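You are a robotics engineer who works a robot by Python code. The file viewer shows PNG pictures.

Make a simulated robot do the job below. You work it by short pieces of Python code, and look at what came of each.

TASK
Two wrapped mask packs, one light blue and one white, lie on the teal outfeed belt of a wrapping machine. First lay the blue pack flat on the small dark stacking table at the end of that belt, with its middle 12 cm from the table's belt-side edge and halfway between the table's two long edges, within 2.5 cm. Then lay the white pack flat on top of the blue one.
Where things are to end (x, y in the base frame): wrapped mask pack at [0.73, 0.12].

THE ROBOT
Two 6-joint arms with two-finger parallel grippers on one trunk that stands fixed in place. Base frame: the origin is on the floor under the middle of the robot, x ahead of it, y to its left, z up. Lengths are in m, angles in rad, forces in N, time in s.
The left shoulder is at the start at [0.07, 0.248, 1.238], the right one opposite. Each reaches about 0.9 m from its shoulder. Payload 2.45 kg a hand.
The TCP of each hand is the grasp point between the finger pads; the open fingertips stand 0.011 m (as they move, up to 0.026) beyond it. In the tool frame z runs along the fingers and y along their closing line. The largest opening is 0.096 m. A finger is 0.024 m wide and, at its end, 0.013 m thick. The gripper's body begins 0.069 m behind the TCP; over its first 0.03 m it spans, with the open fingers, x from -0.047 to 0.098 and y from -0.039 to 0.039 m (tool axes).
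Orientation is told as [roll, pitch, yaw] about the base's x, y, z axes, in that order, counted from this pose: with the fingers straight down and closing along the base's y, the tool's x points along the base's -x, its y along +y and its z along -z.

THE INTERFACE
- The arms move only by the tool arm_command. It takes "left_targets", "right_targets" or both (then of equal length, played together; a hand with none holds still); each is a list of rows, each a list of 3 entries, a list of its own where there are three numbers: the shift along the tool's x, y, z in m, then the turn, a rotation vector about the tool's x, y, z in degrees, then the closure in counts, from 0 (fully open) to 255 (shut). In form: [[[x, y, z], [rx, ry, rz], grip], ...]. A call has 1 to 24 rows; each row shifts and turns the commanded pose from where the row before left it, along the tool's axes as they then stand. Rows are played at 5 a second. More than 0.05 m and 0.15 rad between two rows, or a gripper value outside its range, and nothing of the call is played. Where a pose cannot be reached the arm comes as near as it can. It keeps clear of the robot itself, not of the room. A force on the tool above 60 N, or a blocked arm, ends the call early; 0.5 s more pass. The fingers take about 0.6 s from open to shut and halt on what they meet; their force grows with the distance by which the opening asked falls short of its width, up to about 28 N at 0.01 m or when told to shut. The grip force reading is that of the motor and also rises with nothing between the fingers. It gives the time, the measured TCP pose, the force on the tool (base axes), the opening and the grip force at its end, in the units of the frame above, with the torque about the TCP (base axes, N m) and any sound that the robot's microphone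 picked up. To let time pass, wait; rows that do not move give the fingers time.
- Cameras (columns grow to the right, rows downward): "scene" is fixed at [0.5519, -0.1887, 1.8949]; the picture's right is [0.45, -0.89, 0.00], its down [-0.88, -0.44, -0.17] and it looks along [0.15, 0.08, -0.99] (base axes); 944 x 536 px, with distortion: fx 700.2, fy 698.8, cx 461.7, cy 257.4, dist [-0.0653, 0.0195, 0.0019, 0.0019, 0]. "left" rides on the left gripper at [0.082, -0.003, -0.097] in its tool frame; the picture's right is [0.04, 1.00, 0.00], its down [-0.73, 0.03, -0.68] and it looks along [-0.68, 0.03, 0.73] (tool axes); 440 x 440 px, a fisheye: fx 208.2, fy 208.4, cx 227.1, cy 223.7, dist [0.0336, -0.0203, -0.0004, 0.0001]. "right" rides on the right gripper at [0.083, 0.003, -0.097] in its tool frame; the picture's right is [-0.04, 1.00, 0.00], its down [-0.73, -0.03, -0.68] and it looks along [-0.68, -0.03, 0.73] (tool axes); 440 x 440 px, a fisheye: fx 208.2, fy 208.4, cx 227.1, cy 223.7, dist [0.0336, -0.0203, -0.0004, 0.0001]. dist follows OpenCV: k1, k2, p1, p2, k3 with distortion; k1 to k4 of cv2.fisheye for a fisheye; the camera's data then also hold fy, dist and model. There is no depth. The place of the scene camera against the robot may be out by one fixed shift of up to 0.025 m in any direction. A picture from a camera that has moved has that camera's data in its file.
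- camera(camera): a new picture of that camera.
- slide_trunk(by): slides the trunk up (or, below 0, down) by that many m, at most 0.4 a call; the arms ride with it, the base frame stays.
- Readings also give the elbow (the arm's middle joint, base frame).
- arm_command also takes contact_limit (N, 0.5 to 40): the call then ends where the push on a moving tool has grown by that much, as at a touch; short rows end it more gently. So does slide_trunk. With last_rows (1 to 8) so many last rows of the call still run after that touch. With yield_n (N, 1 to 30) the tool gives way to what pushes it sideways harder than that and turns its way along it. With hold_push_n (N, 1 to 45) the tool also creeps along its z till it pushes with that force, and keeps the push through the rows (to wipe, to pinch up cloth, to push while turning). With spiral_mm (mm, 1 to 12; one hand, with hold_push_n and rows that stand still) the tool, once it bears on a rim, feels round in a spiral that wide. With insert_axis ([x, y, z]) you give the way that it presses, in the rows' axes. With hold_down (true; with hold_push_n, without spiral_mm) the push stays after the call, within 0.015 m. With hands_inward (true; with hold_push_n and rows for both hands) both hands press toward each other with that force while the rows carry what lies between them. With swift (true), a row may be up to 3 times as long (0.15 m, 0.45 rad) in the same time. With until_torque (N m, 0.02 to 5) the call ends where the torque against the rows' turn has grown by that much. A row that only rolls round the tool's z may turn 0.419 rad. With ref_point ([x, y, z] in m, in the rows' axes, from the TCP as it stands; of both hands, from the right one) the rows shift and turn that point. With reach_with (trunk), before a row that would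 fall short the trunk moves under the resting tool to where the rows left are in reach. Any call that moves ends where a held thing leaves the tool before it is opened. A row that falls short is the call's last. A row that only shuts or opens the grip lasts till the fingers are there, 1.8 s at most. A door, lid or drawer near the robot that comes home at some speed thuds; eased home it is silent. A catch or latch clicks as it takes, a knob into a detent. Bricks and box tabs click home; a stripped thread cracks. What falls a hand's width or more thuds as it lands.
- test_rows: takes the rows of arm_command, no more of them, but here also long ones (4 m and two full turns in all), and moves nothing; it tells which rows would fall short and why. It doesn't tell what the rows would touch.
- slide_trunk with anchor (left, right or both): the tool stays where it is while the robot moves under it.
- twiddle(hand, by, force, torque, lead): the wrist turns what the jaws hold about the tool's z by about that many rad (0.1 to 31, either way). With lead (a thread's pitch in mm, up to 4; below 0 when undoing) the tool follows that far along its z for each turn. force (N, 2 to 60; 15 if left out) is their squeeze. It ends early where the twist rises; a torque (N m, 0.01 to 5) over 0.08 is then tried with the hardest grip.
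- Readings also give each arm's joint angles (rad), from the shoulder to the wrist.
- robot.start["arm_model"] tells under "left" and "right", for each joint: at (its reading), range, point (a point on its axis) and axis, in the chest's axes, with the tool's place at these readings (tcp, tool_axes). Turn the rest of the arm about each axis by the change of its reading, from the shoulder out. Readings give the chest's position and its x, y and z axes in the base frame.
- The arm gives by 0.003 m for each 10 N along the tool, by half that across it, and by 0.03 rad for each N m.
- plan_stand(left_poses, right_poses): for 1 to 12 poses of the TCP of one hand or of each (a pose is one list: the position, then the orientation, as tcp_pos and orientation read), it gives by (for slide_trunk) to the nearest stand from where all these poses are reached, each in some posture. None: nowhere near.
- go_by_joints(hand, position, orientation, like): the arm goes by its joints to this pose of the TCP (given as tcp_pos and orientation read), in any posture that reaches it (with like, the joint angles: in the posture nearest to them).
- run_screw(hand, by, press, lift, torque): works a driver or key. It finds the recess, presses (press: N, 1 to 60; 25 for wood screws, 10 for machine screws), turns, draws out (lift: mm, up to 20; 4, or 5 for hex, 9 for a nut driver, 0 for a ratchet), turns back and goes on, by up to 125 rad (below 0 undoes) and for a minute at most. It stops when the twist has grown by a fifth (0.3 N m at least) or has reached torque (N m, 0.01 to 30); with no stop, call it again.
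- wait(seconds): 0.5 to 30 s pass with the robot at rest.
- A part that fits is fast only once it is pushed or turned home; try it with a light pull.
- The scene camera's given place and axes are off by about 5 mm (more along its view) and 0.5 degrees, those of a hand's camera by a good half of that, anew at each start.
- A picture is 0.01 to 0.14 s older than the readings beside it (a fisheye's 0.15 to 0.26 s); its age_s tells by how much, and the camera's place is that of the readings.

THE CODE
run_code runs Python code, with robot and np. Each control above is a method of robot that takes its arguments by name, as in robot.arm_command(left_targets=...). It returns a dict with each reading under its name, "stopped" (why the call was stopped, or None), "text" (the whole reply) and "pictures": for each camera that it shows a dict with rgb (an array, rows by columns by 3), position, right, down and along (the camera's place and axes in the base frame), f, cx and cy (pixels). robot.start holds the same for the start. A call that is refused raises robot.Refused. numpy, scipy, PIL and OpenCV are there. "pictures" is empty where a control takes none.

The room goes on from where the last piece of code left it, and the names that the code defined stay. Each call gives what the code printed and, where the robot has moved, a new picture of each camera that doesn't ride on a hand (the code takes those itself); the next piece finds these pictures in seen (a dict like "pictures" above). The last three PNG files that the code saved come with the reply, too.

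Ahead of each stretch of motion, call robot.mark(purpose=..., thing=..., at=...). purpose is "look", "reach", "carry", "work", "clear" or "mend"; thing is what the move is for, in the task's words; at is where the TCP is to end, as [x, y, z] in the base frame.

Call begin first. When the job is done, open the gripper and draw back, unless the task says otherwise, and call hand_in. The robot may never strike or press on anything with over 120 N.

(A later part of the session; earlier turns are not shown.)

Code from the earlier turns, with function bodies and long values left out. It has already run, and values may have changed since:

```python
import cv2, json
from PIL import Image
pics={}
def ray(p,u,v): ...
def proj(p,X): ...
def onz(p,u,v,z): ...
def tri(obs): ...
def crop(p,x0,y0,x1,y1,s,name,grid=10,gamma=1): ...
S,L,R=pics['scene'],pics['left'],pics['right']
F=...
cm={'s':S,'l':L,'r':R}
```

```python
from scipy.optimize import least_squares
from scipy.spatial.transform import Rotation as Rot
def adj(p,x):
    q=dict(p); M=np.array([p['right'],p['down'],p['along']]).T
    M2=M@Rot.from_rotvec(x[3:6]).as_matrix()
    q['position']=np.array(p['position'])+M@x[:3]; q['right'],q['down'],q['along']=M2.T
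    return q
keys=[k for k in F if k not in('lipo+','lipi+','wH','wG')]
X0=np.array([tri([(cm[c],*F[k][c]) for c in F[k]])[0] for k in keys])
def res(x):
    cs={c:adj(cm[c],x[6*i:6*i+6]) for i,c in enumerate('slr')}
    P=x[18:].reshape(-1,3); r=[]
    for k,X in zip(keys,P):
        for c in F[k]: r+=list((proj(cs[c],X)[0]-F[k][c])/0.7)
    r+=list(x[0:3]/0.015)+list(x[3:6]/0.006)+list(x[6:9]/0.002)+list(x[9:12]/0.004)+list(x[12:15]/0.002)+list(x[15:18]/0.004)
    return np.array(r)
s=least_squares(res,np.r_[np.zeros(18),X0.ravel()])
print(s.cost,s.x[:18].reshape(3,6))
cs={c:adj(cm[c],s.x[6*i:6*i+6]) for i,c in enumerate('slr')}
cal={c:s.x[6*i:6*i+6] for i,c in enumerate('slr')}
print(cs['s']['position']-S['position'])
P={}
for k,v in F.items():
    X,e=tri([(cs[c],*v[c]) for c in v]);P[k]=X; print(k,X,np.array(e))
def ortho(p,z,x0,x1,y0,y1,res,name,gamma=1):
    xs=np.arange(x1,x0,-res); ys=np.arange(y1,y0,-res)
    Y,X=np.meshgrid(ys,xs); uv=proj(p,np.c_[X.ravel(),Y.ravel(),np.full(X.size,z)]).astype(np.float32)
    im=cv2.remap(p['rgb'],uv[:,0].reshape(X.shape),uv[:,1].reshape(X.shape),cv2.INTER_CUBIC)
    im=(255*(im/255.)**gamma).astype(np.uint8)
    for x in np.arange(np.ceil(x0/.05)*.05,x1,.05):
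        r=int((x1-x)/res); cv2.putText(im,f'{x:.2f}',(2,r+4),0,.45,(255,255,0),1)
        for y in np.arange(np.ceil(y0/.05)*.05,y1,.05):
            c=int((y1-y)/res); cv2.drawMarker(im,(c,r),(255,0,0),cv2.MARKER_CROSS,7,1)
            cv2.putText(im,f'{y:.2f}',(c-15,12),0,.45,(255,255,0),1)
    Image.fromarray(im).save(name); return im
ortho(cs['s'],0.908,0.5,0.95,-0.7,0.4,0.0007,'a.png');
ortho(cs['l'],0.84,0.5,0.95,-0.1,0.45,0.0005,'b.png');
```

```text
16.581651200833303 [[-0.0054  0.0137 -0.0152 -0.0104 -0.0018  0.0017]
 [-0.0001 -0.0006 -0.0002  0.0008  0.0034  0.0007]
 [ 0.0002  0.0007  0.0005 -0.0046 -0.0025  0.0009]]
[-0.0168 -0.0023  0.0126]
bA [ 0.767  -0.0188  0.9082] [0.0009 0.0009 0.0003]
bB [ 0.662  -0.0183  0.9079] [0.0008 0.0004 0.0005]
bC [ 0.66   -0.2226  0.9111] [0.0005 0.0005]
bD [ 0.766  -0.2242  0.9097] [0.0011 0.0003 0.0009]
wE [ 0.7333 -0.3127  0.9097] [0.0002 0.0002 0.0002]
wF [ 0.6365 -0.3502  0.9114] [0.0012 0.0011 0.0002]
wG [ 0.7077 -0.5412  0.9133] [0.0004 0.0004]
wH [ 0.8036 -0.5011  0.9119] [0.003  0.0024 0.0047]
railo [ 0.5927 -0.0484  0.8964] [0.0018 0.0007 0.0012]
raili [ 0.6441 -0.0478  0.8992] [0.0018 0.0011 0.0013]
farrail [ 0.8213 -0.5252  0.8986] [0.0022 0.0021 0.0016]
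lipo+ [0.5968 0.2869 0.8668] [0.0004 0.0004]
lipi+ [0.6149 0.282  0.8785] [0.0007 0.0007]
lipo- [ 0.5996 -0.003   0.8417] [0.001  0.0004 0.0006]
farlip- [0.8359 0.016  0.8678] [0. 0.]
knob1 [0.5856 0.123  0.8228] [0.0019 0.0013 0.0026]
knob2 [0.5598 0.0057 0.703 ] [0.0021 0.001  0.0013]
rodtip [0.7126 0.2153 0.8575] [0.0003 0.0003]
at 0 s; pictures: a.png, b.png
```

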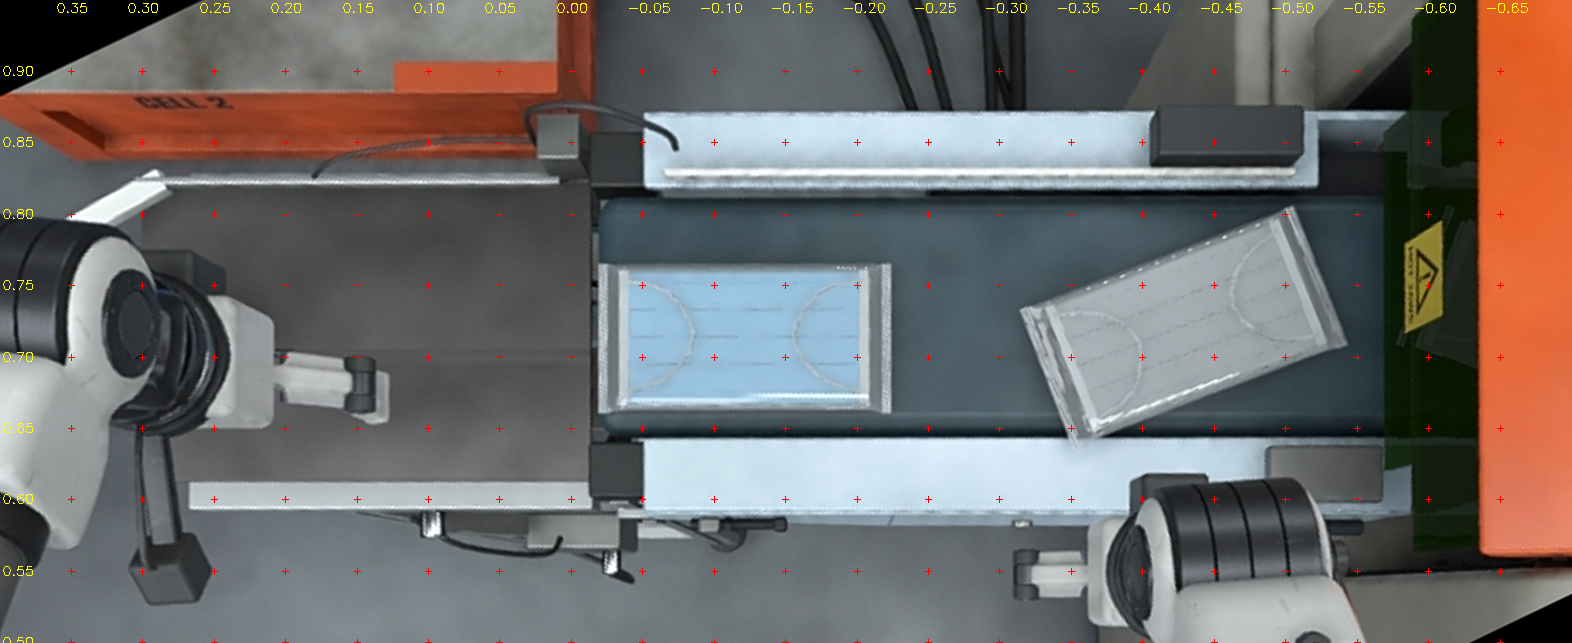

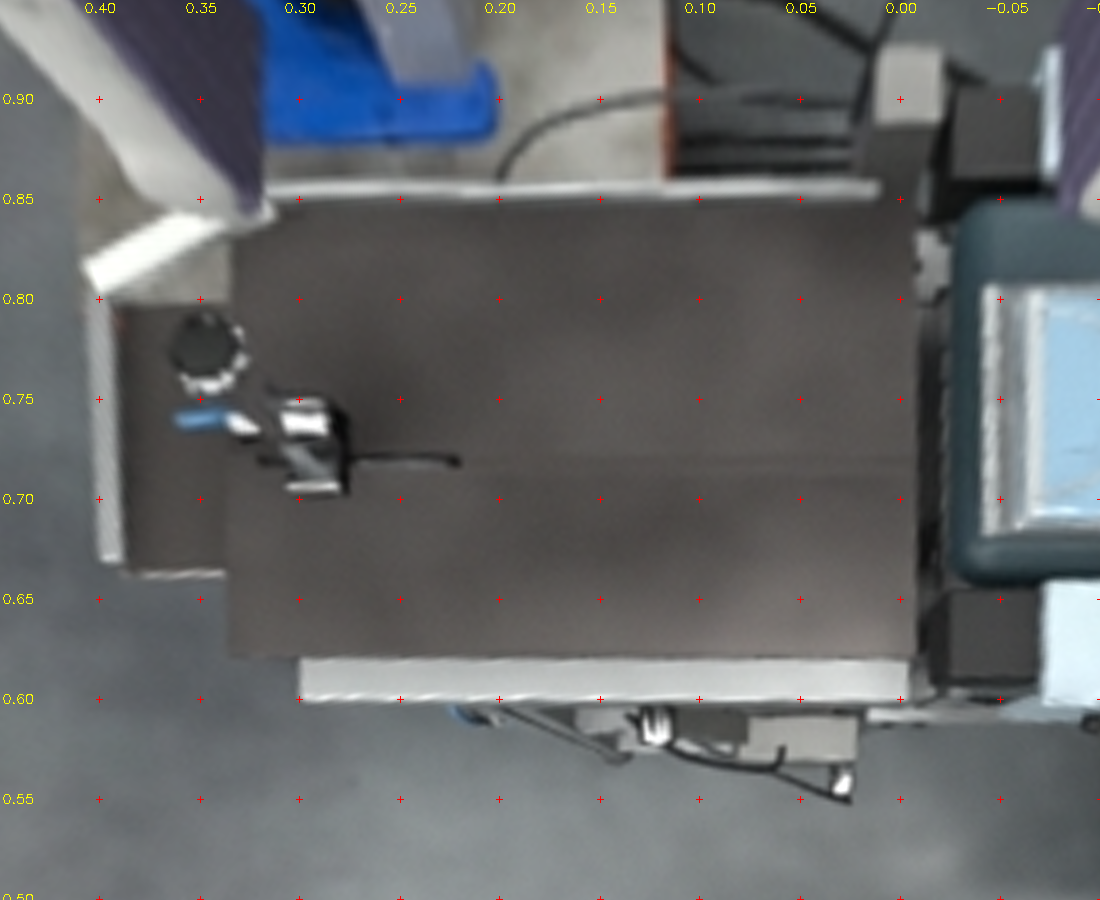

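```python
def orthoraw(p,z,x0,x1,y0,y1,res):
    xs=np.arange(x1,x0,-res); ys=np.arange(y1,y0,-res)
    Y,X=np.meshgrid(ys,xs); uv=proj(p,np.c_[X.ravel(),Y.ravel(),np.full(X.size,z)]).astype(np.float32)
    return cv2.remap(p['rgb'],uv[:,0].reshape(X.shape),uv[:,1].reshape(X.shape),cv2.INTER_CUBIC).astype(np.float32)
def sweep(a,b,box,zs,feat=lambda im:im.mean(2),hp=8):
    o=[]
    for z in zs:
        A=feat(orthoraw(a,z,*box,0.001));B=feat(orthoraw(b,z,*box,0.001))
        A=cv2.GaussianBlur(A,(0,0),1)-cv2.GaussianBlur(A,(0,0),hp);B=cv2.GaussianBlur(B,(0,0),1)-cv2.GaussianBlur(B,(0,0),hp)
        o.append(np.corrcoef(A.ravel(),B.ravel())[0,1])
    i=int(np.argmax(o)); return round(zs[i],4),round(o[i],3)
zs=np.arange(0.89,0.94,0.0005)
rb=lambda im:im[...,0]-im[...,2]
print('blue loop +y',sweep(cs['s'],cs['l'],(0.68,0.75,-0.095,-0.055),zs,rb))
print('blue loop -y',sweep(cs['s'],cs['l'],(0.68,0.75,-0.185,-0.14),zs,rb))
print('blue loop +y LR',sweep(cs['r'],cs['l'],(0.68,0.75,-0.095,-0.055),zs,rb))
print('blue all',sweep(cs['s'],cs['l'],(0.66,0.77,-0.21,-0.03),zs,rb))
print('white loop',sweep(cs['s'],cs['r'],(0.71,0.76,-0.49,-0.44),zs))
ims=[ortho(cs[c],0.909,0.62,0.84,-0.58,0.02,0.0004,'tmp.jpg') for c in 'slr']
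Image.fromarray(np.vstack(ims)).save('a.png')
ims=[ortho(cs[c],0.84,0.57,0.88,-0.05,0.42,0.0006,'tmp.jpg',gamma=.7) for c in 'slr']
Image.fromarray(np.vstack(ims)).save('b.png')
```

```text
blue loop +y (np.float64(0.917), np.float64(0.905))
blue loop -y (np.float64(0.9175), np.float64(0.897))
blue loop +y LR (np.float64(0.9165), np.float64(0.916))
blue all (np.float64(0.917), np.float64(0.907))
white loop (np.float64(0.8905), np.float64(0.275))
at 0 s; pictures: a.png, b.png
```

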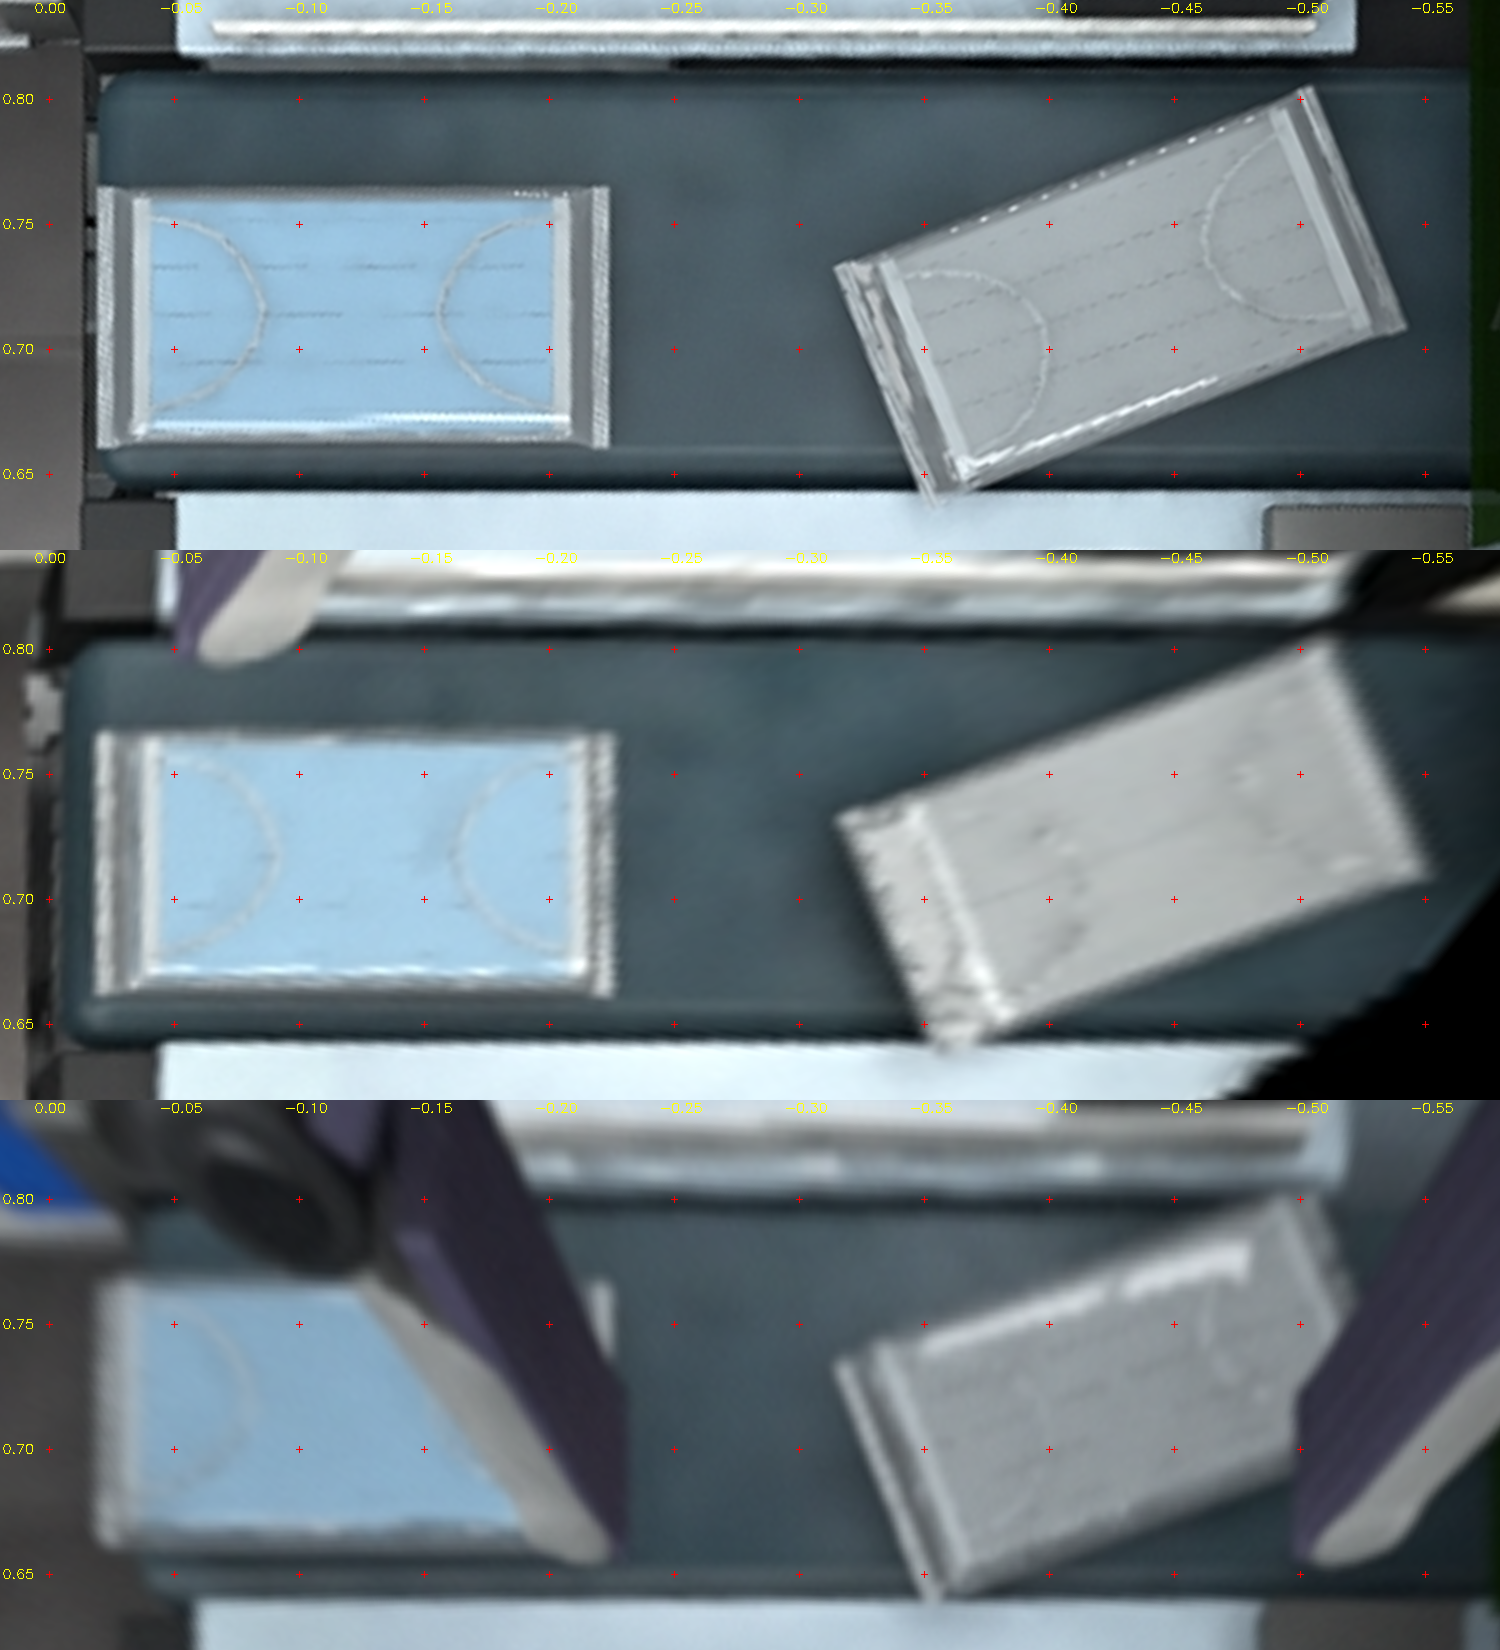

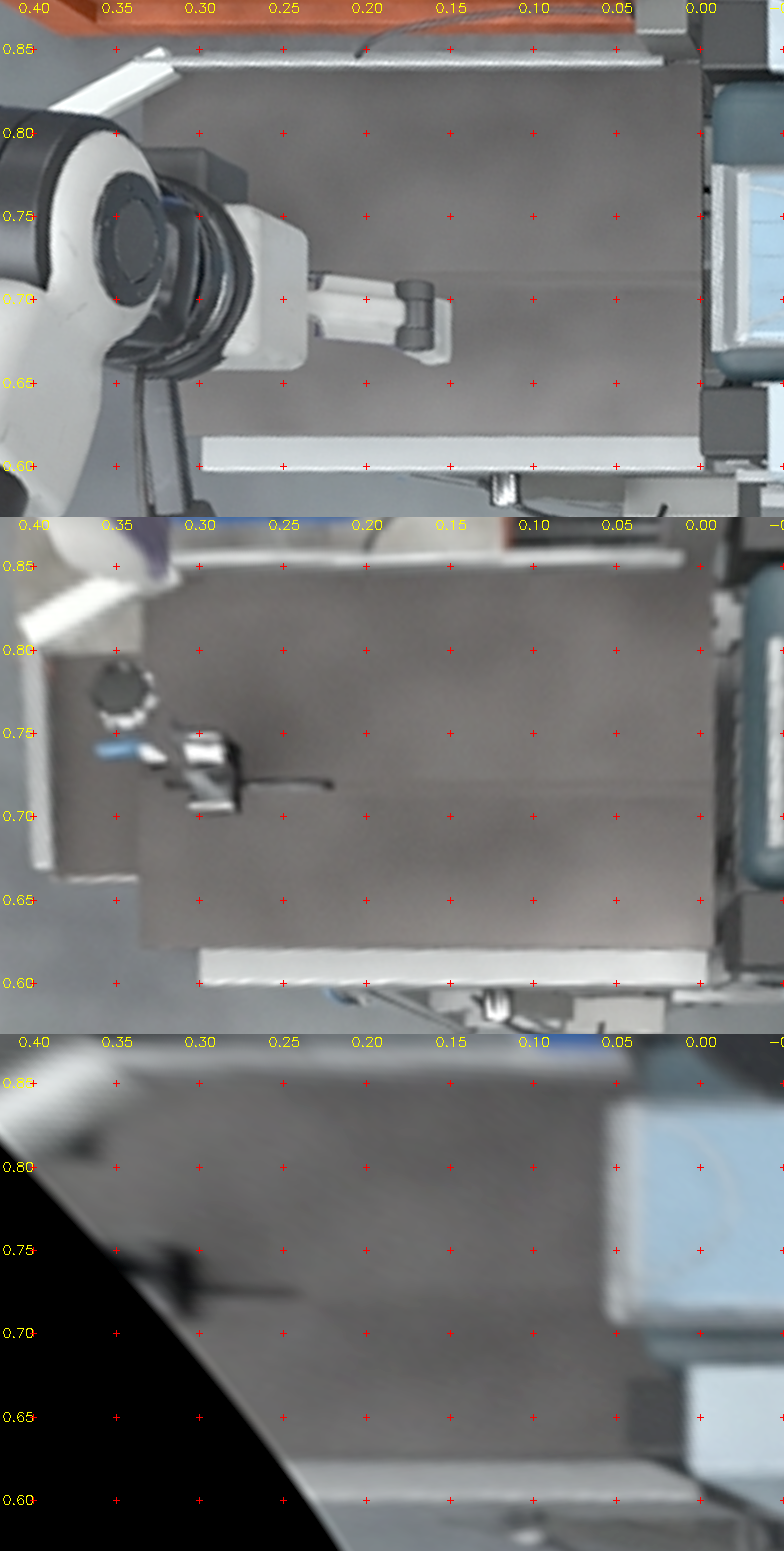

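```python
A=orthoraw(cs['s'],0.909,0.65,0.78,-0.15,-0.09,0.0005).mean(1)
xs=np.arange(0.78,0.65,-0.0005)
for x,a in zip(xs,A):
    if 0.755<x<0.772 or 0.657<x<0.672: print(round(x,4),a.round())
A=orthoraw(cs['s'],0.909,0.69,0.74,-0.24,0.0,0.0005).mean(0)
for y,a in zip(np.arange(0,-0.24,-0.0005),A):
    if -0.023<y<-0.015 or -0.228<y<-0.22: print(round(y,4),a.round())
crop(L,80,175,200,330,7,'a.png')
crop(L,270,175,390,330,7,'b.png')
crop(S,640,180,944,536,3,'c.png',grid=20,gamma=.7)
```

```text
0.7715 [62. 77. 83.]
0.771 [62. 76. 82.]
0.7705 [61. 76. 82.]
0.77 [61. 75. 81.]
0.7695 [61. 75. 81.]
0.769 [61. 74. 80.]
0.7685 [60. 73. 79.]
0.768 [59. 72. 77.]
0.7675 [58. 70. 75.]
0.767 [58. 69. 75.]
0.7665 [61. 72. 77.]
0.766 [68. 79. 84.]
0.7655 [78. 88. 93.]
0.765 [ 88.  98. 103.]
0.7645 [ 95. 105. 110.]
0.764 [100. 109. 114.]
0.7635 [104. 113. 119.]
0.763 [109. 119. 125.]
0.7625 [116. 126. 132.]
0.762 [121. 133. 141.]
0.7615 [125. 139. 148.]
0.761 [128. 144. 155.]
0.7605 [130. 149. 162.]
0.76 [134. 156. 172.]
0.7595 [140. 165. 183.]
0.759 [145. 174. 194.]
0.7585 [150. 182. 204.]
0.758 [153. 187. 211.]
0.7575 [154. 190. 216.]
0.757 [153. 191. 218.]
0.7565 [152. 191. 218.]
0.756 [151. 191. 218.]
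0.7555 [151. 191. 218.]
0.755 [151. 191. 218.]
0.6715 [183. 217. 239.]
0.671 [188. 222. 243.]
0.6705 [192. 225. 245.]
0.67 [193. 225. 244.]
0.6695 [190. 221. 240.]
0.669 [184. 213. 232.]
0.6685 [177. 204. 221.]
0.668 [169. 193. 209.]
0.6675 [161. 182. 196.]
0.667 [154. 173. 185.]
0.6665 [150. 166. 176.]
0.666 [147. 161. 169.]
0.6655 [144. 157. 164.]
0.665 [141. 152. 159.]
0.6645 [136. 145. 151.]
0.664 [125. 135. 140.]
0.6635 [111. 120. 126.]
0.663 [ 96. 105. 110.]
0.6625 [84. 93. 98.]
0.662 [77. 86. 91.]
0.6615 [75. 85. 90.]
0.661 [78. 88. 93.]
0.6605 [81. 91. 97.]
0.66 [ 84.  94. 100.]
0.6595 [ 85.  96. 102.]
0.659 [ 84.  95. 102.]
0.6585 [ 82.  94. 100.]
0.658 [80. 92. 99.]
0.6575 [78. 90. 97.]
0.657 [75. 88. 95.]
-0.0155 [57. 60. 62.]
-0.016 [60. 63. 65.]
-0.0165 [58. 62. 64.]
-0.017 [56. 60. 62.]
-0.0175 [61. 66. 68.]
-0.018 [77. 83. 86.]
-0.0185 [106. 113. 116.]
-0.019 [140. 148. 151.]
-0.0195 [167. 176. 180.]
-0.02 [181. 190. 194.]
-0.0205 [183. 193. 197.]
-0.021 [181. 191. 196.]
-0.0215 [180. 190. 195.]
-0.022 [179. 189. 195.]
-0.0225 [178. 188. 194.]
-0.2205 [169. 179. 184.]
-0.221 [171. 180. 185.]
-0.2215 [173. 183. 188.]
-0.222 [174. 184. 189.]
-0.2225 [165. 175. 180.]
-0.223 [142. 152. 157.]
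-0.2235 [111. 122. 127.]
-0.224 [ 83.  94. 100.]
-0.2245 [66. 77. 83.]
-0.225 [59. 71. 77.]
-0.2255 [60. 72. 78.]
-0.226 [63. 75. 81.]
-0.2265 [66. 78. 84.]
-0.227 [67. 79. 86.]
-0.2275 [68. 80. 87.]
at 0 s; pictures: a.png, b.png, c.png
```

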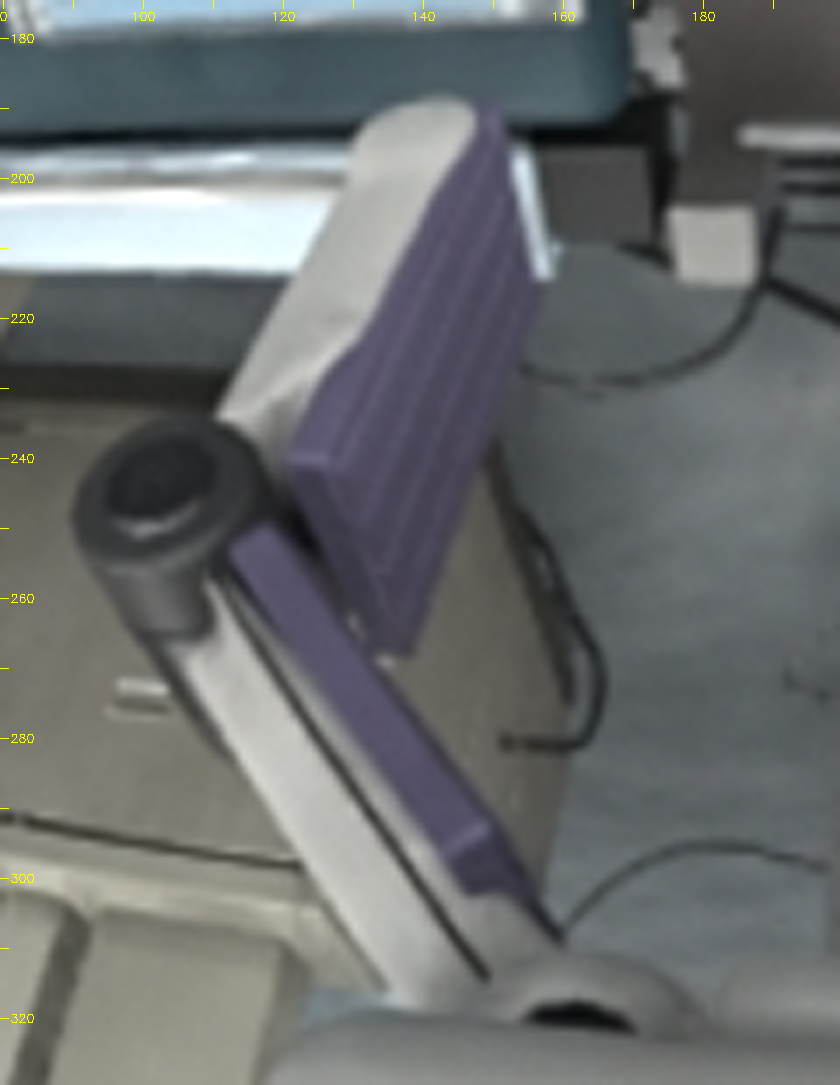

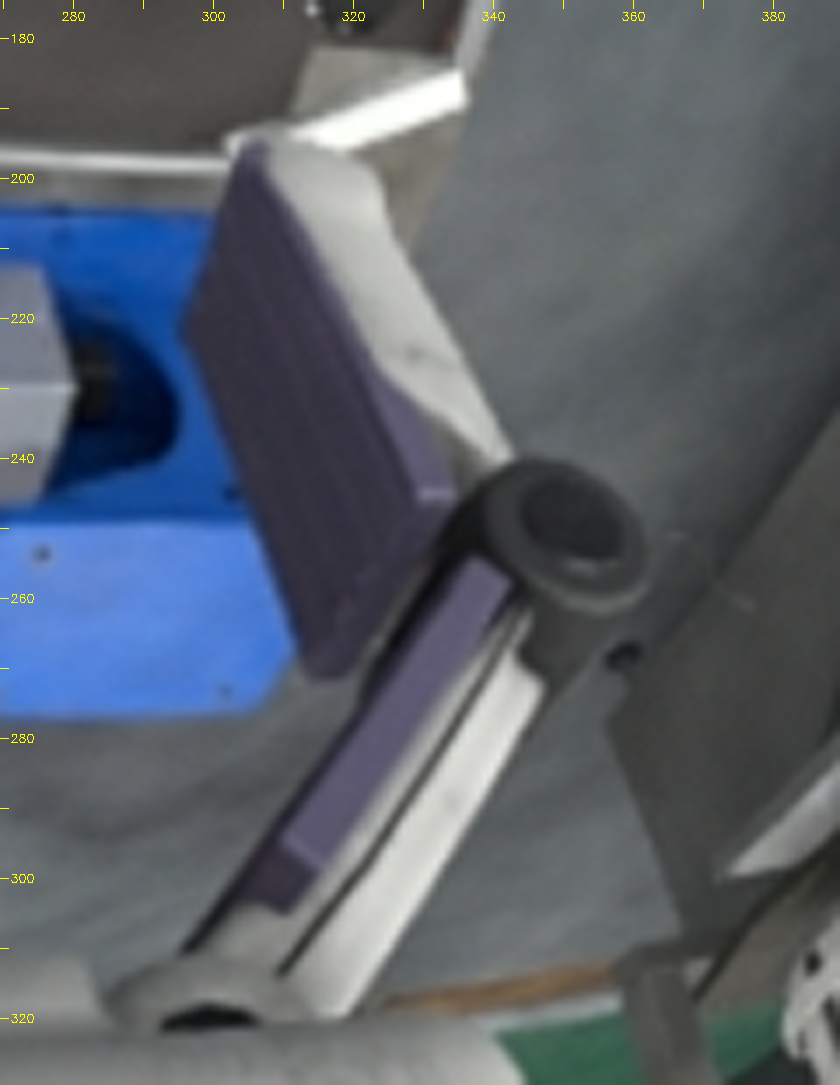

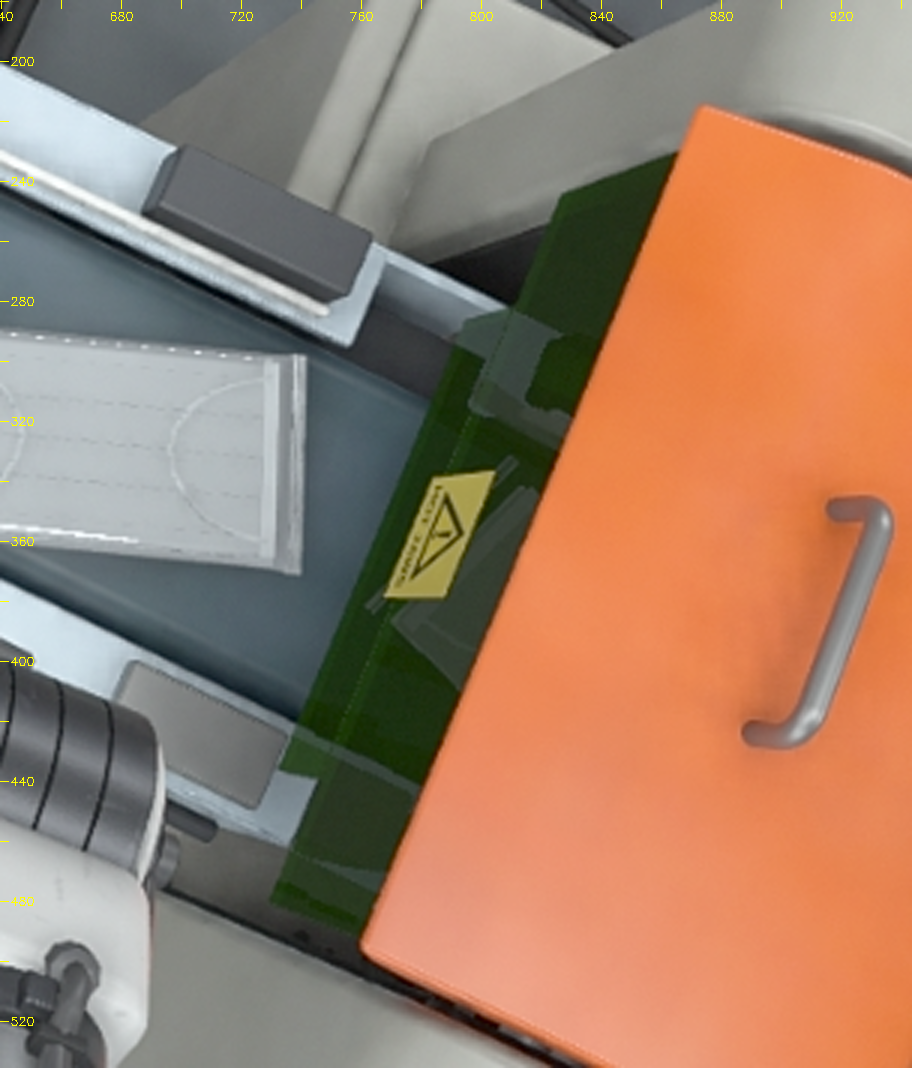

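```python
crop(R,0,130,160,360,5,'a.png',gamma=.55)
for n,o in {'hood':[('s',760,494.5),('r',26.5,221)],'green':[('s',730,480),('r',78,172)],'tab':[('s',733,436),('r',104,186)],
 'block':[('l',301,143),('r',437,195)],'block2':[('l',299,160),('r',433,204.5)],
 'blk near':[('s',374,273),('l',161.5,96),('r',392.5,163)],'blk near2':[('s',386,251),('l',162.5,115.5),('r',387.5,178.5)],
 'tbl edge line':[('s',403.5,213),('l',172.3,143.5)],
 'plate':[('s',684.5,399.5),('r',149,181)],
 'farblock':[('s',692.5,247.5),('l',40.5,209)],
 'sensor':[('s',425.5,122),('l',187.3,204.2)],
 }.items():
    print(n,*tri([(cs[c],u,v) for c,u,v in o]))
# finger geometry from hand camera (tool frame)
def toolcam(pos,r,d,a):
    return dict(L,position=np.array(pos),right=np.array(r),down=np.array(d),along=np.array(a))
R0=np.diag([-1.,1,-1])
def Rof(o): return Rot.from_euler('xyz',o).as_matrix()@R0
Rl=Rof(robot.start['left_orientation']);pl=np.array(robot.start['left_tcp_pos'])
T=toolcam(Rl.T@(L['position']-pl),Rl.T@L['right'],Rl.T@L['down'],Rl.T@L['along'])
for n,(u,v,ax,val) in {'padtip near':(150.5,190,1,-0.048),'padtip far':(157,215,1,-0.048),'padtop near':(126,240,1,-.048),'padtop far':(138,268,1,-.048),
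  'R padtip near':(304.5,195,1,0.048),'R padtip far':(295,221,1,0.048),'tip':(143,188.5,0,.012),'tipback':(131,195,0,.012),'back':(111,234,0,.012),'knuckle':(103,243,0,.014),'knuckle out':(90,247,0,.014),'pivot':(162,321,0,.014)}.items():
    o,d=ray(T,u,v); print(n,o+d*(val-o[ax])/d[ax])
```

```text
hood [ 0.5569 -0.554   1.0962] [0.0029821598610775667, 0.0029821598610774514]
green [ 0.564  -0.56    0.9807] [0.001856809125671226, 0.0018568091256714436]
tab [ 0.6199 -0.559   0.9354] [0.0009057975778384797, 0.0009057975778381576]
block [0.6961 0.2675 0.8617] [0.000226320444657316, 0.00022632044465741892]
block2 [0.7337 0.2715 0.863 ] [0.00200864884493504, 0.0020086488449351752]
blk near [ 0.6058 -0.0104  0.888 ] [0.001380225406112601, 0.000162186270408081, 0.0014564625802890592]
blk near2 [ 0.6425 -0.0109  0.8903] [0.001247978791863044, 0.0005573675309465822, 0.0009803908471655706]
tbl edge line [ 0.709  -0.0029  0.8649] [0.0009483417097765802, 0.0009483417097767293]
plate [ 0.6388 -0.4884  0.902 ] [0.0014244074591075852, 0.0014244074591072604]
farblock [ 0.8353 -0.4062  0.931 ] [0.0003603859262264994, 0.00036038592622632444]
sensor [0.843  0.0256 0.899 ] [4.1171554584196785e-05, 4.1171554584313513e-05]
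padtip near [ 0.0132 -0.048   0.0051]
padtip far [-0.008  -0.048   0.0066]
padtop near [ 0.014  -0.048  -0.0368]
padtop far [-0.0073 -0.048  -0.0372]
R padtip near [0.0105 0.048  0.0093]
R padtip far [-0.0134  0.048   0.0109]
tip [ 0.012  -0.0544  0.0085]
tipback [ 0.012  -0.06    0.0015]
back [ 0.012  -0.0592 -0.0316]
knuckle [ 0.014  -0.0595 -0.0395]
knuckle out [ 0.014  -0.0657 -0.0426]
pivot [ 0.014  -0.0234 -0.0725]
at 0 s; pictures: a.png
```

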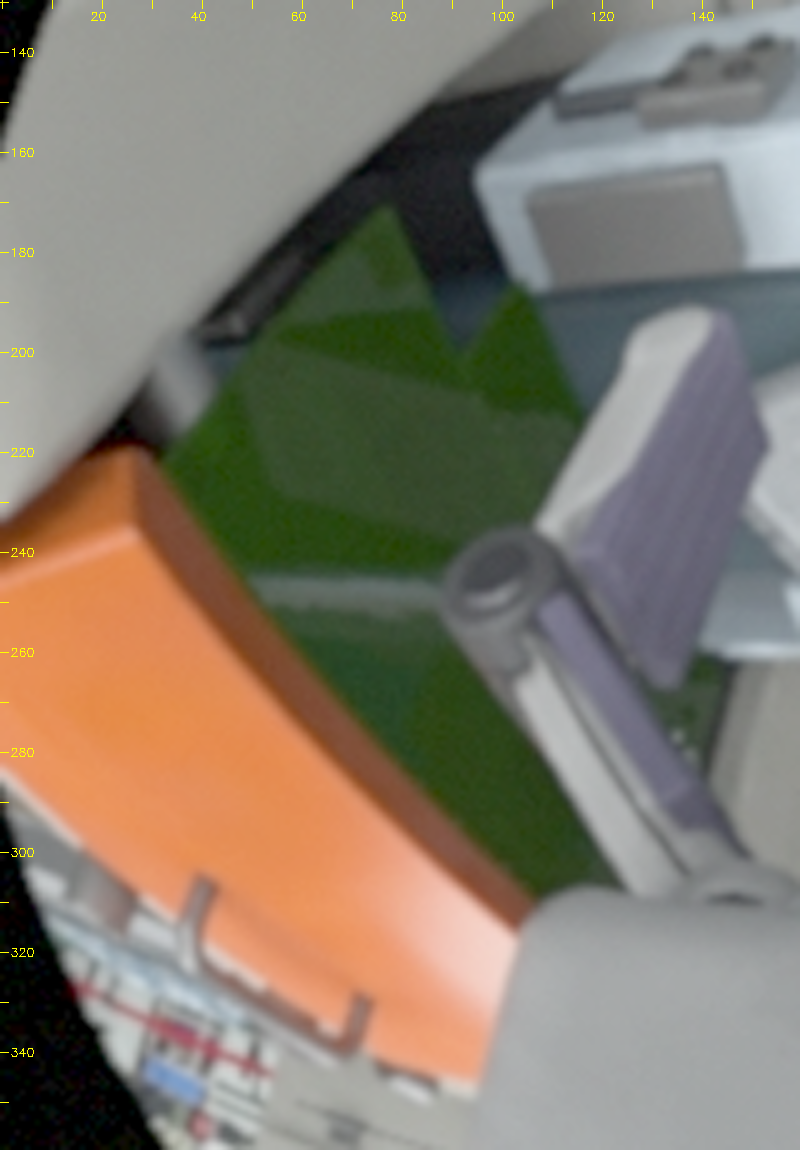

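```python
AM=robot.start['arm_model']
def fk(h,q,chest=None,allp=False):
    m=AM[h]; Rm=np.eye(3); t=np.zeros(3); pts=[]
    for i in range(7):
        a=np.array(m['axis'][i]);p=np.array(m['point'][i])
        pts.append(Rm@p+t)
        if np.linalg.norm(a)<.5: continue
        Q=Rot.from_rotvec(a/np.linalg.norm(a)*(q[i]-m['at'][i])).as_matrix()
        t=t+Rm@(p-Q@p); Rm=Rm@Q
    C=np.array(robot.start['chest axes']).T; c=np.array(robot.start['chest position'] if chest is None else chest)
    p=C@(Rm@np.array(m['tcp'])+t)+c; Rr=C@Rm@np.array(m['tool_axes']).T
    if allp: return p,Rr,[C@x+c for x in pts]
    return p,Rr
def ik(h,p,Rr,q0=None,dz=0):
    m=AM[h]; q0=np.array(m['at'] if q0 is None else q0); idx=[0,1,3,4,5,6]; rg=np.array(m['range'])[idx]
    ch=np.array(robot.start['chest position'])+[0,0,dz]
    def f(x):
        q=np.zeros(7);q[idx]=x;a,b=fk(h,q,ch); return np.r_[a-p,0.2*Rot.from_matrix(b@Rr.T).as_rotvec()]
    s=least_squares(f,np.clip(q0[idx],rg[:,0]+1e-4,rg[:,1]-1e-4),bounds=(rg[:,0],rg[:,1])); q=np.zeros(7);q[idx]=s.x
    return q,np.linalg.norm(s.fun)
def tipz(g): return 0.011+np.sqrt(0.049**2-(0.0355-(0.096-g)/2)**2)-np.sqrt(0.049**2-0.0355**2)
def holdR(h,r,p,yaw=0):
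    s=1 if h=='right' else -1
    return Rot.from_euler('z',yaw,degrees=True).as_matrix()@Rot.from_euler('x',s*r,degrees=True).as_matrix()@Rot.from_euler('y',-p,degrees=True).as_matrix()@R0
def tcp_from_tip(h,tip,Rr,g):
    s=-1 if h=='right' else 1
    return np.array(tip)-Rr@np.array([0,s*g/2,tipz(g)])
print(fk('left',AM['left']['at']),tipz(.025),tipz(0))
for r,p,g in [(20,0,.06),(25,0,.05),(30,0,.04),(35,0,.035),(25,8,.05),(20,15,.06)]:
  for dz in (-0.15,-0.2):
    print(r,p,dz)
    for h,tip in [('right',(.714,-.223,.902)),('right',(.725,.0125,.852)),('left',(.714,-.0186,.902)),('left',(.725,.2175,.852))]:
        Rr=holdR(h,r,p); q,e=ik(h,tcp_from_tip(h,tip,Rr,g),Rr,dz=dz); print('   ',h,q,round(e,4))
```

```text
(array([0.6312, 0.1084, 1.1809]), array([[-1.    ,  0.0005,  0.0034],
       [ 0.0005,  1.    , -0.0005],
       [-0.0034, -0.0005, -1.    ]])) 0.02622500925240688 0.024603801976578313
20 0 -0.15
    right [ 2.0406  0.0409  0.      0.9005  0.3588 -1.177  -0.1817] 0.0
    right [ 1.6986 -0.3148  0.      0.2986  0.3853 -1.3011  0.2279] 0.0
    left [ 1.8772 -0.3316  0.      0.5092  0.4508 -1.266   0.2043] 0.0
    left [ 1.9258  0.0333  0.      0.8167  0.3715 -1.1473 -0.1917] 0.0
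20 0 -0.2
    right [ 2.098   0.0402  0.      0.8571  0.3445 -1.2707 -0.1426] 0.0
    right [ 1.7286 -0.3127  0.      0.2017  0.3845 -1.419   0.2719] 0.0
    left [ 1.9051 -0.3259  0.      0.4074  0.4446 -1.3856  0.253 ] 0.0
    left [ 1.997   0.0332  0.      0.8055  0.3574 -1.2236 -0.1582] 0.0
25 0 -0.15
    right [ 2.0285  0.0823  0.      0.8916  0.4291 -1.2026 -0.2436] 0.0
    right [ 1.7795 -0.2845  0.      0.4924  0.5146 -1.1974  0.1104] 0.0
    left [ 1.9212 -0.3002  0.      0.6273  0.5602 -1.2022  0.1035] 0.0
    left [ 1.9119  0.0735  0.      0.8041  0.4471 -1.1768 -0.2574] 0.0
25 0 -0.2
    right [ 2.0875  0.0811  0.      0.8518  0.412  -1.2908 -0.1968] 0.0
    right [ 1.8492 -0.2838  0.      0.4787  0.5206 -1.2723  0.1437] 0.0
    left [ 1.9682 -0.2958  0.      0.5644  0.5535 -1.2998  0.1533] 0.0
    left [ 1.9849  0.0733  0.      0.797   0.4294 -1.2475 -0.2173] 0.0
30 0 -0.15
    right [ 2.0091  0.1217  0.      0.8761  0.4988 -1.2346 -0.3016] 0.0
    right [ 1.8084 -0.2524  0.      0.5883  0.6257 -1.152   0.0054] 0.0
    left [ 1.9427 -0.2678  0.      0.7094  0.6633 -1.1639  0.0039] 0.0
    left [ 1.8892  0.1115  0.      0.7815  0.5213 -1.2147 -0.3172] 0.0
30 0 -0.2
    right [ 2.0706  0.1202  0.      0.8417  0.4796 -1.3157 -0.2486] 0.0
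    right [ 1.8843 -0.2524  0.      0.5875  0.6272 -1.2184  0.0432] 0.0
    left [ 1.999  -0.2645  0.      0.665   0.6532 -1.2493  0.0583] 0.0
    left [ 1.9652  0.1115  0.      0.781   0.501  -1.2781 -0.2724] 0.0
35 0 -0.15
    right [ 1.9854  0.1548  0.      0.8564  0.5701 -1.2716 -0.3525] 0.0
    right [ 1.8162 -0.2235  0.      0.6442  0.7289 -1.1335 -0.0889] 0.0
    left [ 1.9492 -0.2386  0.      0.7641  0.7619 -1.1457 -0.0882] 0.0
    left [ 1.8612  0.1432  0.      0.7522  0.5961 -1.2587 -0.3677] 0.0
35 0 -0.2
    right [ 2.0501  0.1533  0.      0.8287  0.5496 -1.3448 -0.2947] 0.0
    right [ 1.8968 -0.224   0.      0.6535  0.7269 -1.1921 -0.0471] 0.0
    left [ 2.0117 -0.2363  0.      0.7324  0.7487 -1.2211 -0.0289] 0.0
    left [ 1.9409  0.1436  0.      0.7599  0.5742 -1.3139 -0.3201] 0.0
25 8 -0.15
    right [ 2.1328  0.0894  0.      1.1264  0.4927 -0.9495 -0.3272] 0.0
    right [ 1.9491 -0.3164  0.      0.8587  0.6348 -0.8896 -0.0209] 0.0
    left [ 2.0661 -0.3335  0.      0.9312  0.6649 -0.931  -0.0098] 0.0
    left [ 2.0222  0.0796  0.      1.0605  0.5243 -0.9124 -0.358 ] 0.0
25 8 -0.2
    right [ 2.2001  0.0881  0.      1.0959  0.4585 -1.0335 -0.2675] 0.0
    right [ 2.0268 -0.3158  0.      0.8535  0.6265 -0.9644  0.0185] 0.0
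    left [ 2.1294 -0.3287  0.      0.8946  0.6442 -1.0193  0.0427] 0.0
    left [ 2.1005  0.0795  0.      1.0562  0.4892 -0.9817 -0.3028] 0.0
20 15 -0.15
    right [ 2.2098  0.0441  0.      1.2969  0.5026 -0.7138 -0.3435] 0.0
    right [ 2.0242 -0.3848  0.      1.      0.6103 -0.6976  0.0105] 0.0
    left [ 2.1373 -0.4014  0.      1.0546  0.6436 -0.757   0.0175] 0.001
    left [ 2.1     0.035   0.      1.24    0.5461 -0.6686 -0.3866] 0.0
20 15 -0.2
    right [ 2.2823  0.0434  0.      1.2692  0.4507 -0.8013 -0.2725] 0.0
    right [ 2.1057 -0.3839  0.      0.9952  0.5995 -0.7786  0.0464] 0.0
    left [ 2.2079 -0.3979  0.      1.0254  0.617  -0.8457  0.0685] 0.0
    left [ 2.1821  0.0349  0.      1.236   0.4922 -0.742  -0.3171] 0.0
at 0 s; pictures: none, as the robot has not moved
```

```python
from scipy.spatial.transform import Slerp
st=dict(robot.start)
def meas(h): return np.array(st[h+'_tcp_pos']),Rof(st[h+'_orientation'])
def rows_from(p0,Ra,poses):
    rows=[]
    for p,Rb,g in poses:
        rows.append([[float(x) for x in Ra.T@(p-p0)],[float(x) for x in Rot.from_matrix(Ra.T@Rb).as_rotvec(degrees=True)],int(round(g))]); p0,Ra=p,Rb
    return rows
def ease(n): 
    t=np.arange(1,n+1)/n; return t*t*(3-2*t)
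def bez(pts,s):
    pts=[np.array(p,float) for p in pts]
    while len(pts)>1: pts=[a*(1-s)+b*s for a,b in zip(pts,pts[1:])]
    return pts[0]
def path(p0,Ra,p1,Rb,g0,g1,n,via=()):
    sl=Slerp([0,1],Rot.from_matrix([Ra,Rb]))
    return [(bez([p0,*via,p1],s),sl(s).as_matrix(),g0+(g1-g0)*s) for s in ease(n)]
def upd(r,show=True):
    st.update({k:v for k,v in r.items() if k!='pictures'})
    if show: print(r['text'])
    return r
RR=holdR('right',24,0); RL=holdR('left',24,0); g=0.048
preR=tcp_from_tip('right',(.7145,-.2233-.014,.935),RR,g); preL=tcp_from_tip('left',(.7145,-.0186+.014,.935),RL,g)
print(preR,preL)
robot.mark(purpose='reach',thing='light blue mask pack',at=[float(x) for x in preR])
upd(robot.slide_trunk(by=-0.15))
pR,Ra=meas('right');pL,La=meas('left')
rr=rows_from(pR,Ra,path(pR,Ra,preR,RR,0,128,10,via=[preR+[-.03,-.02,.035]]))
ll=rows_from(pL,La,path(pL,La,preL,RL,0,128,10,via=[preL+[0,.02,.04]]))
print(robot.test_rows(left_targets=ll,right_targets=rr)['text'])
L1=robot.camera(camera='left')['pictures']['left'];R1=robot.camera(camera='right')['pictures']['right']
crop(L1,0,60,440,340,3,'a.png',grid=20);crop(R1,0,120,440,400,3,'b.png',grid=20)
```

```text
[ 0.7145 -0.2255  0.9675] [ 0.7145 -0.0164  0.9675]
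time_s: 2.5
left_tcp_pos: [0.6361, 0.1081, 1.0288]
left_orientation: [0.003, 0.002, 0.0]
left_force: [-0.2, -0.7, -0.1]
left_wrist_torque: [0.01, 0.01, 0.0]
left_finger_gap: 0.096
left_grip_force: 0.1
left_joint angles: [2.405, -0.278, 0.0, 1.234, 0.222, -1.159, 0.099]
left_elbow: [0.3373, 0.1447, 1.3344]
right_tcp_pos: [0.5451, -0.3441, 0.9633]
right_orientation: [0.004, 0.002, 0.001]
right_force: [-1.0, -0.5, -0.6]
right_wrist_torque: [0.0, -0.02, 0.02]
right_finger_gap: 0.0959
right_grip_force: 0.0
right_joint angles: [2.546, 0.279, 0.0, 1.759, -0.323, -0.792, 0.072]
right_elbow: [0.2984, -0.3539, 1.368]
trunk travel left (down, up): [-0.572, 0.268]
chest position: [0.0041, -0.0004, 1.0873]
chest axes: [[1.0, 0.0, -0.0039], [0.0, 1.0, 0.0011], [0.0039, -0.0011, 1.0]]
every row is in reach
at 2 s; pictures: scene, a.png, b.png
```

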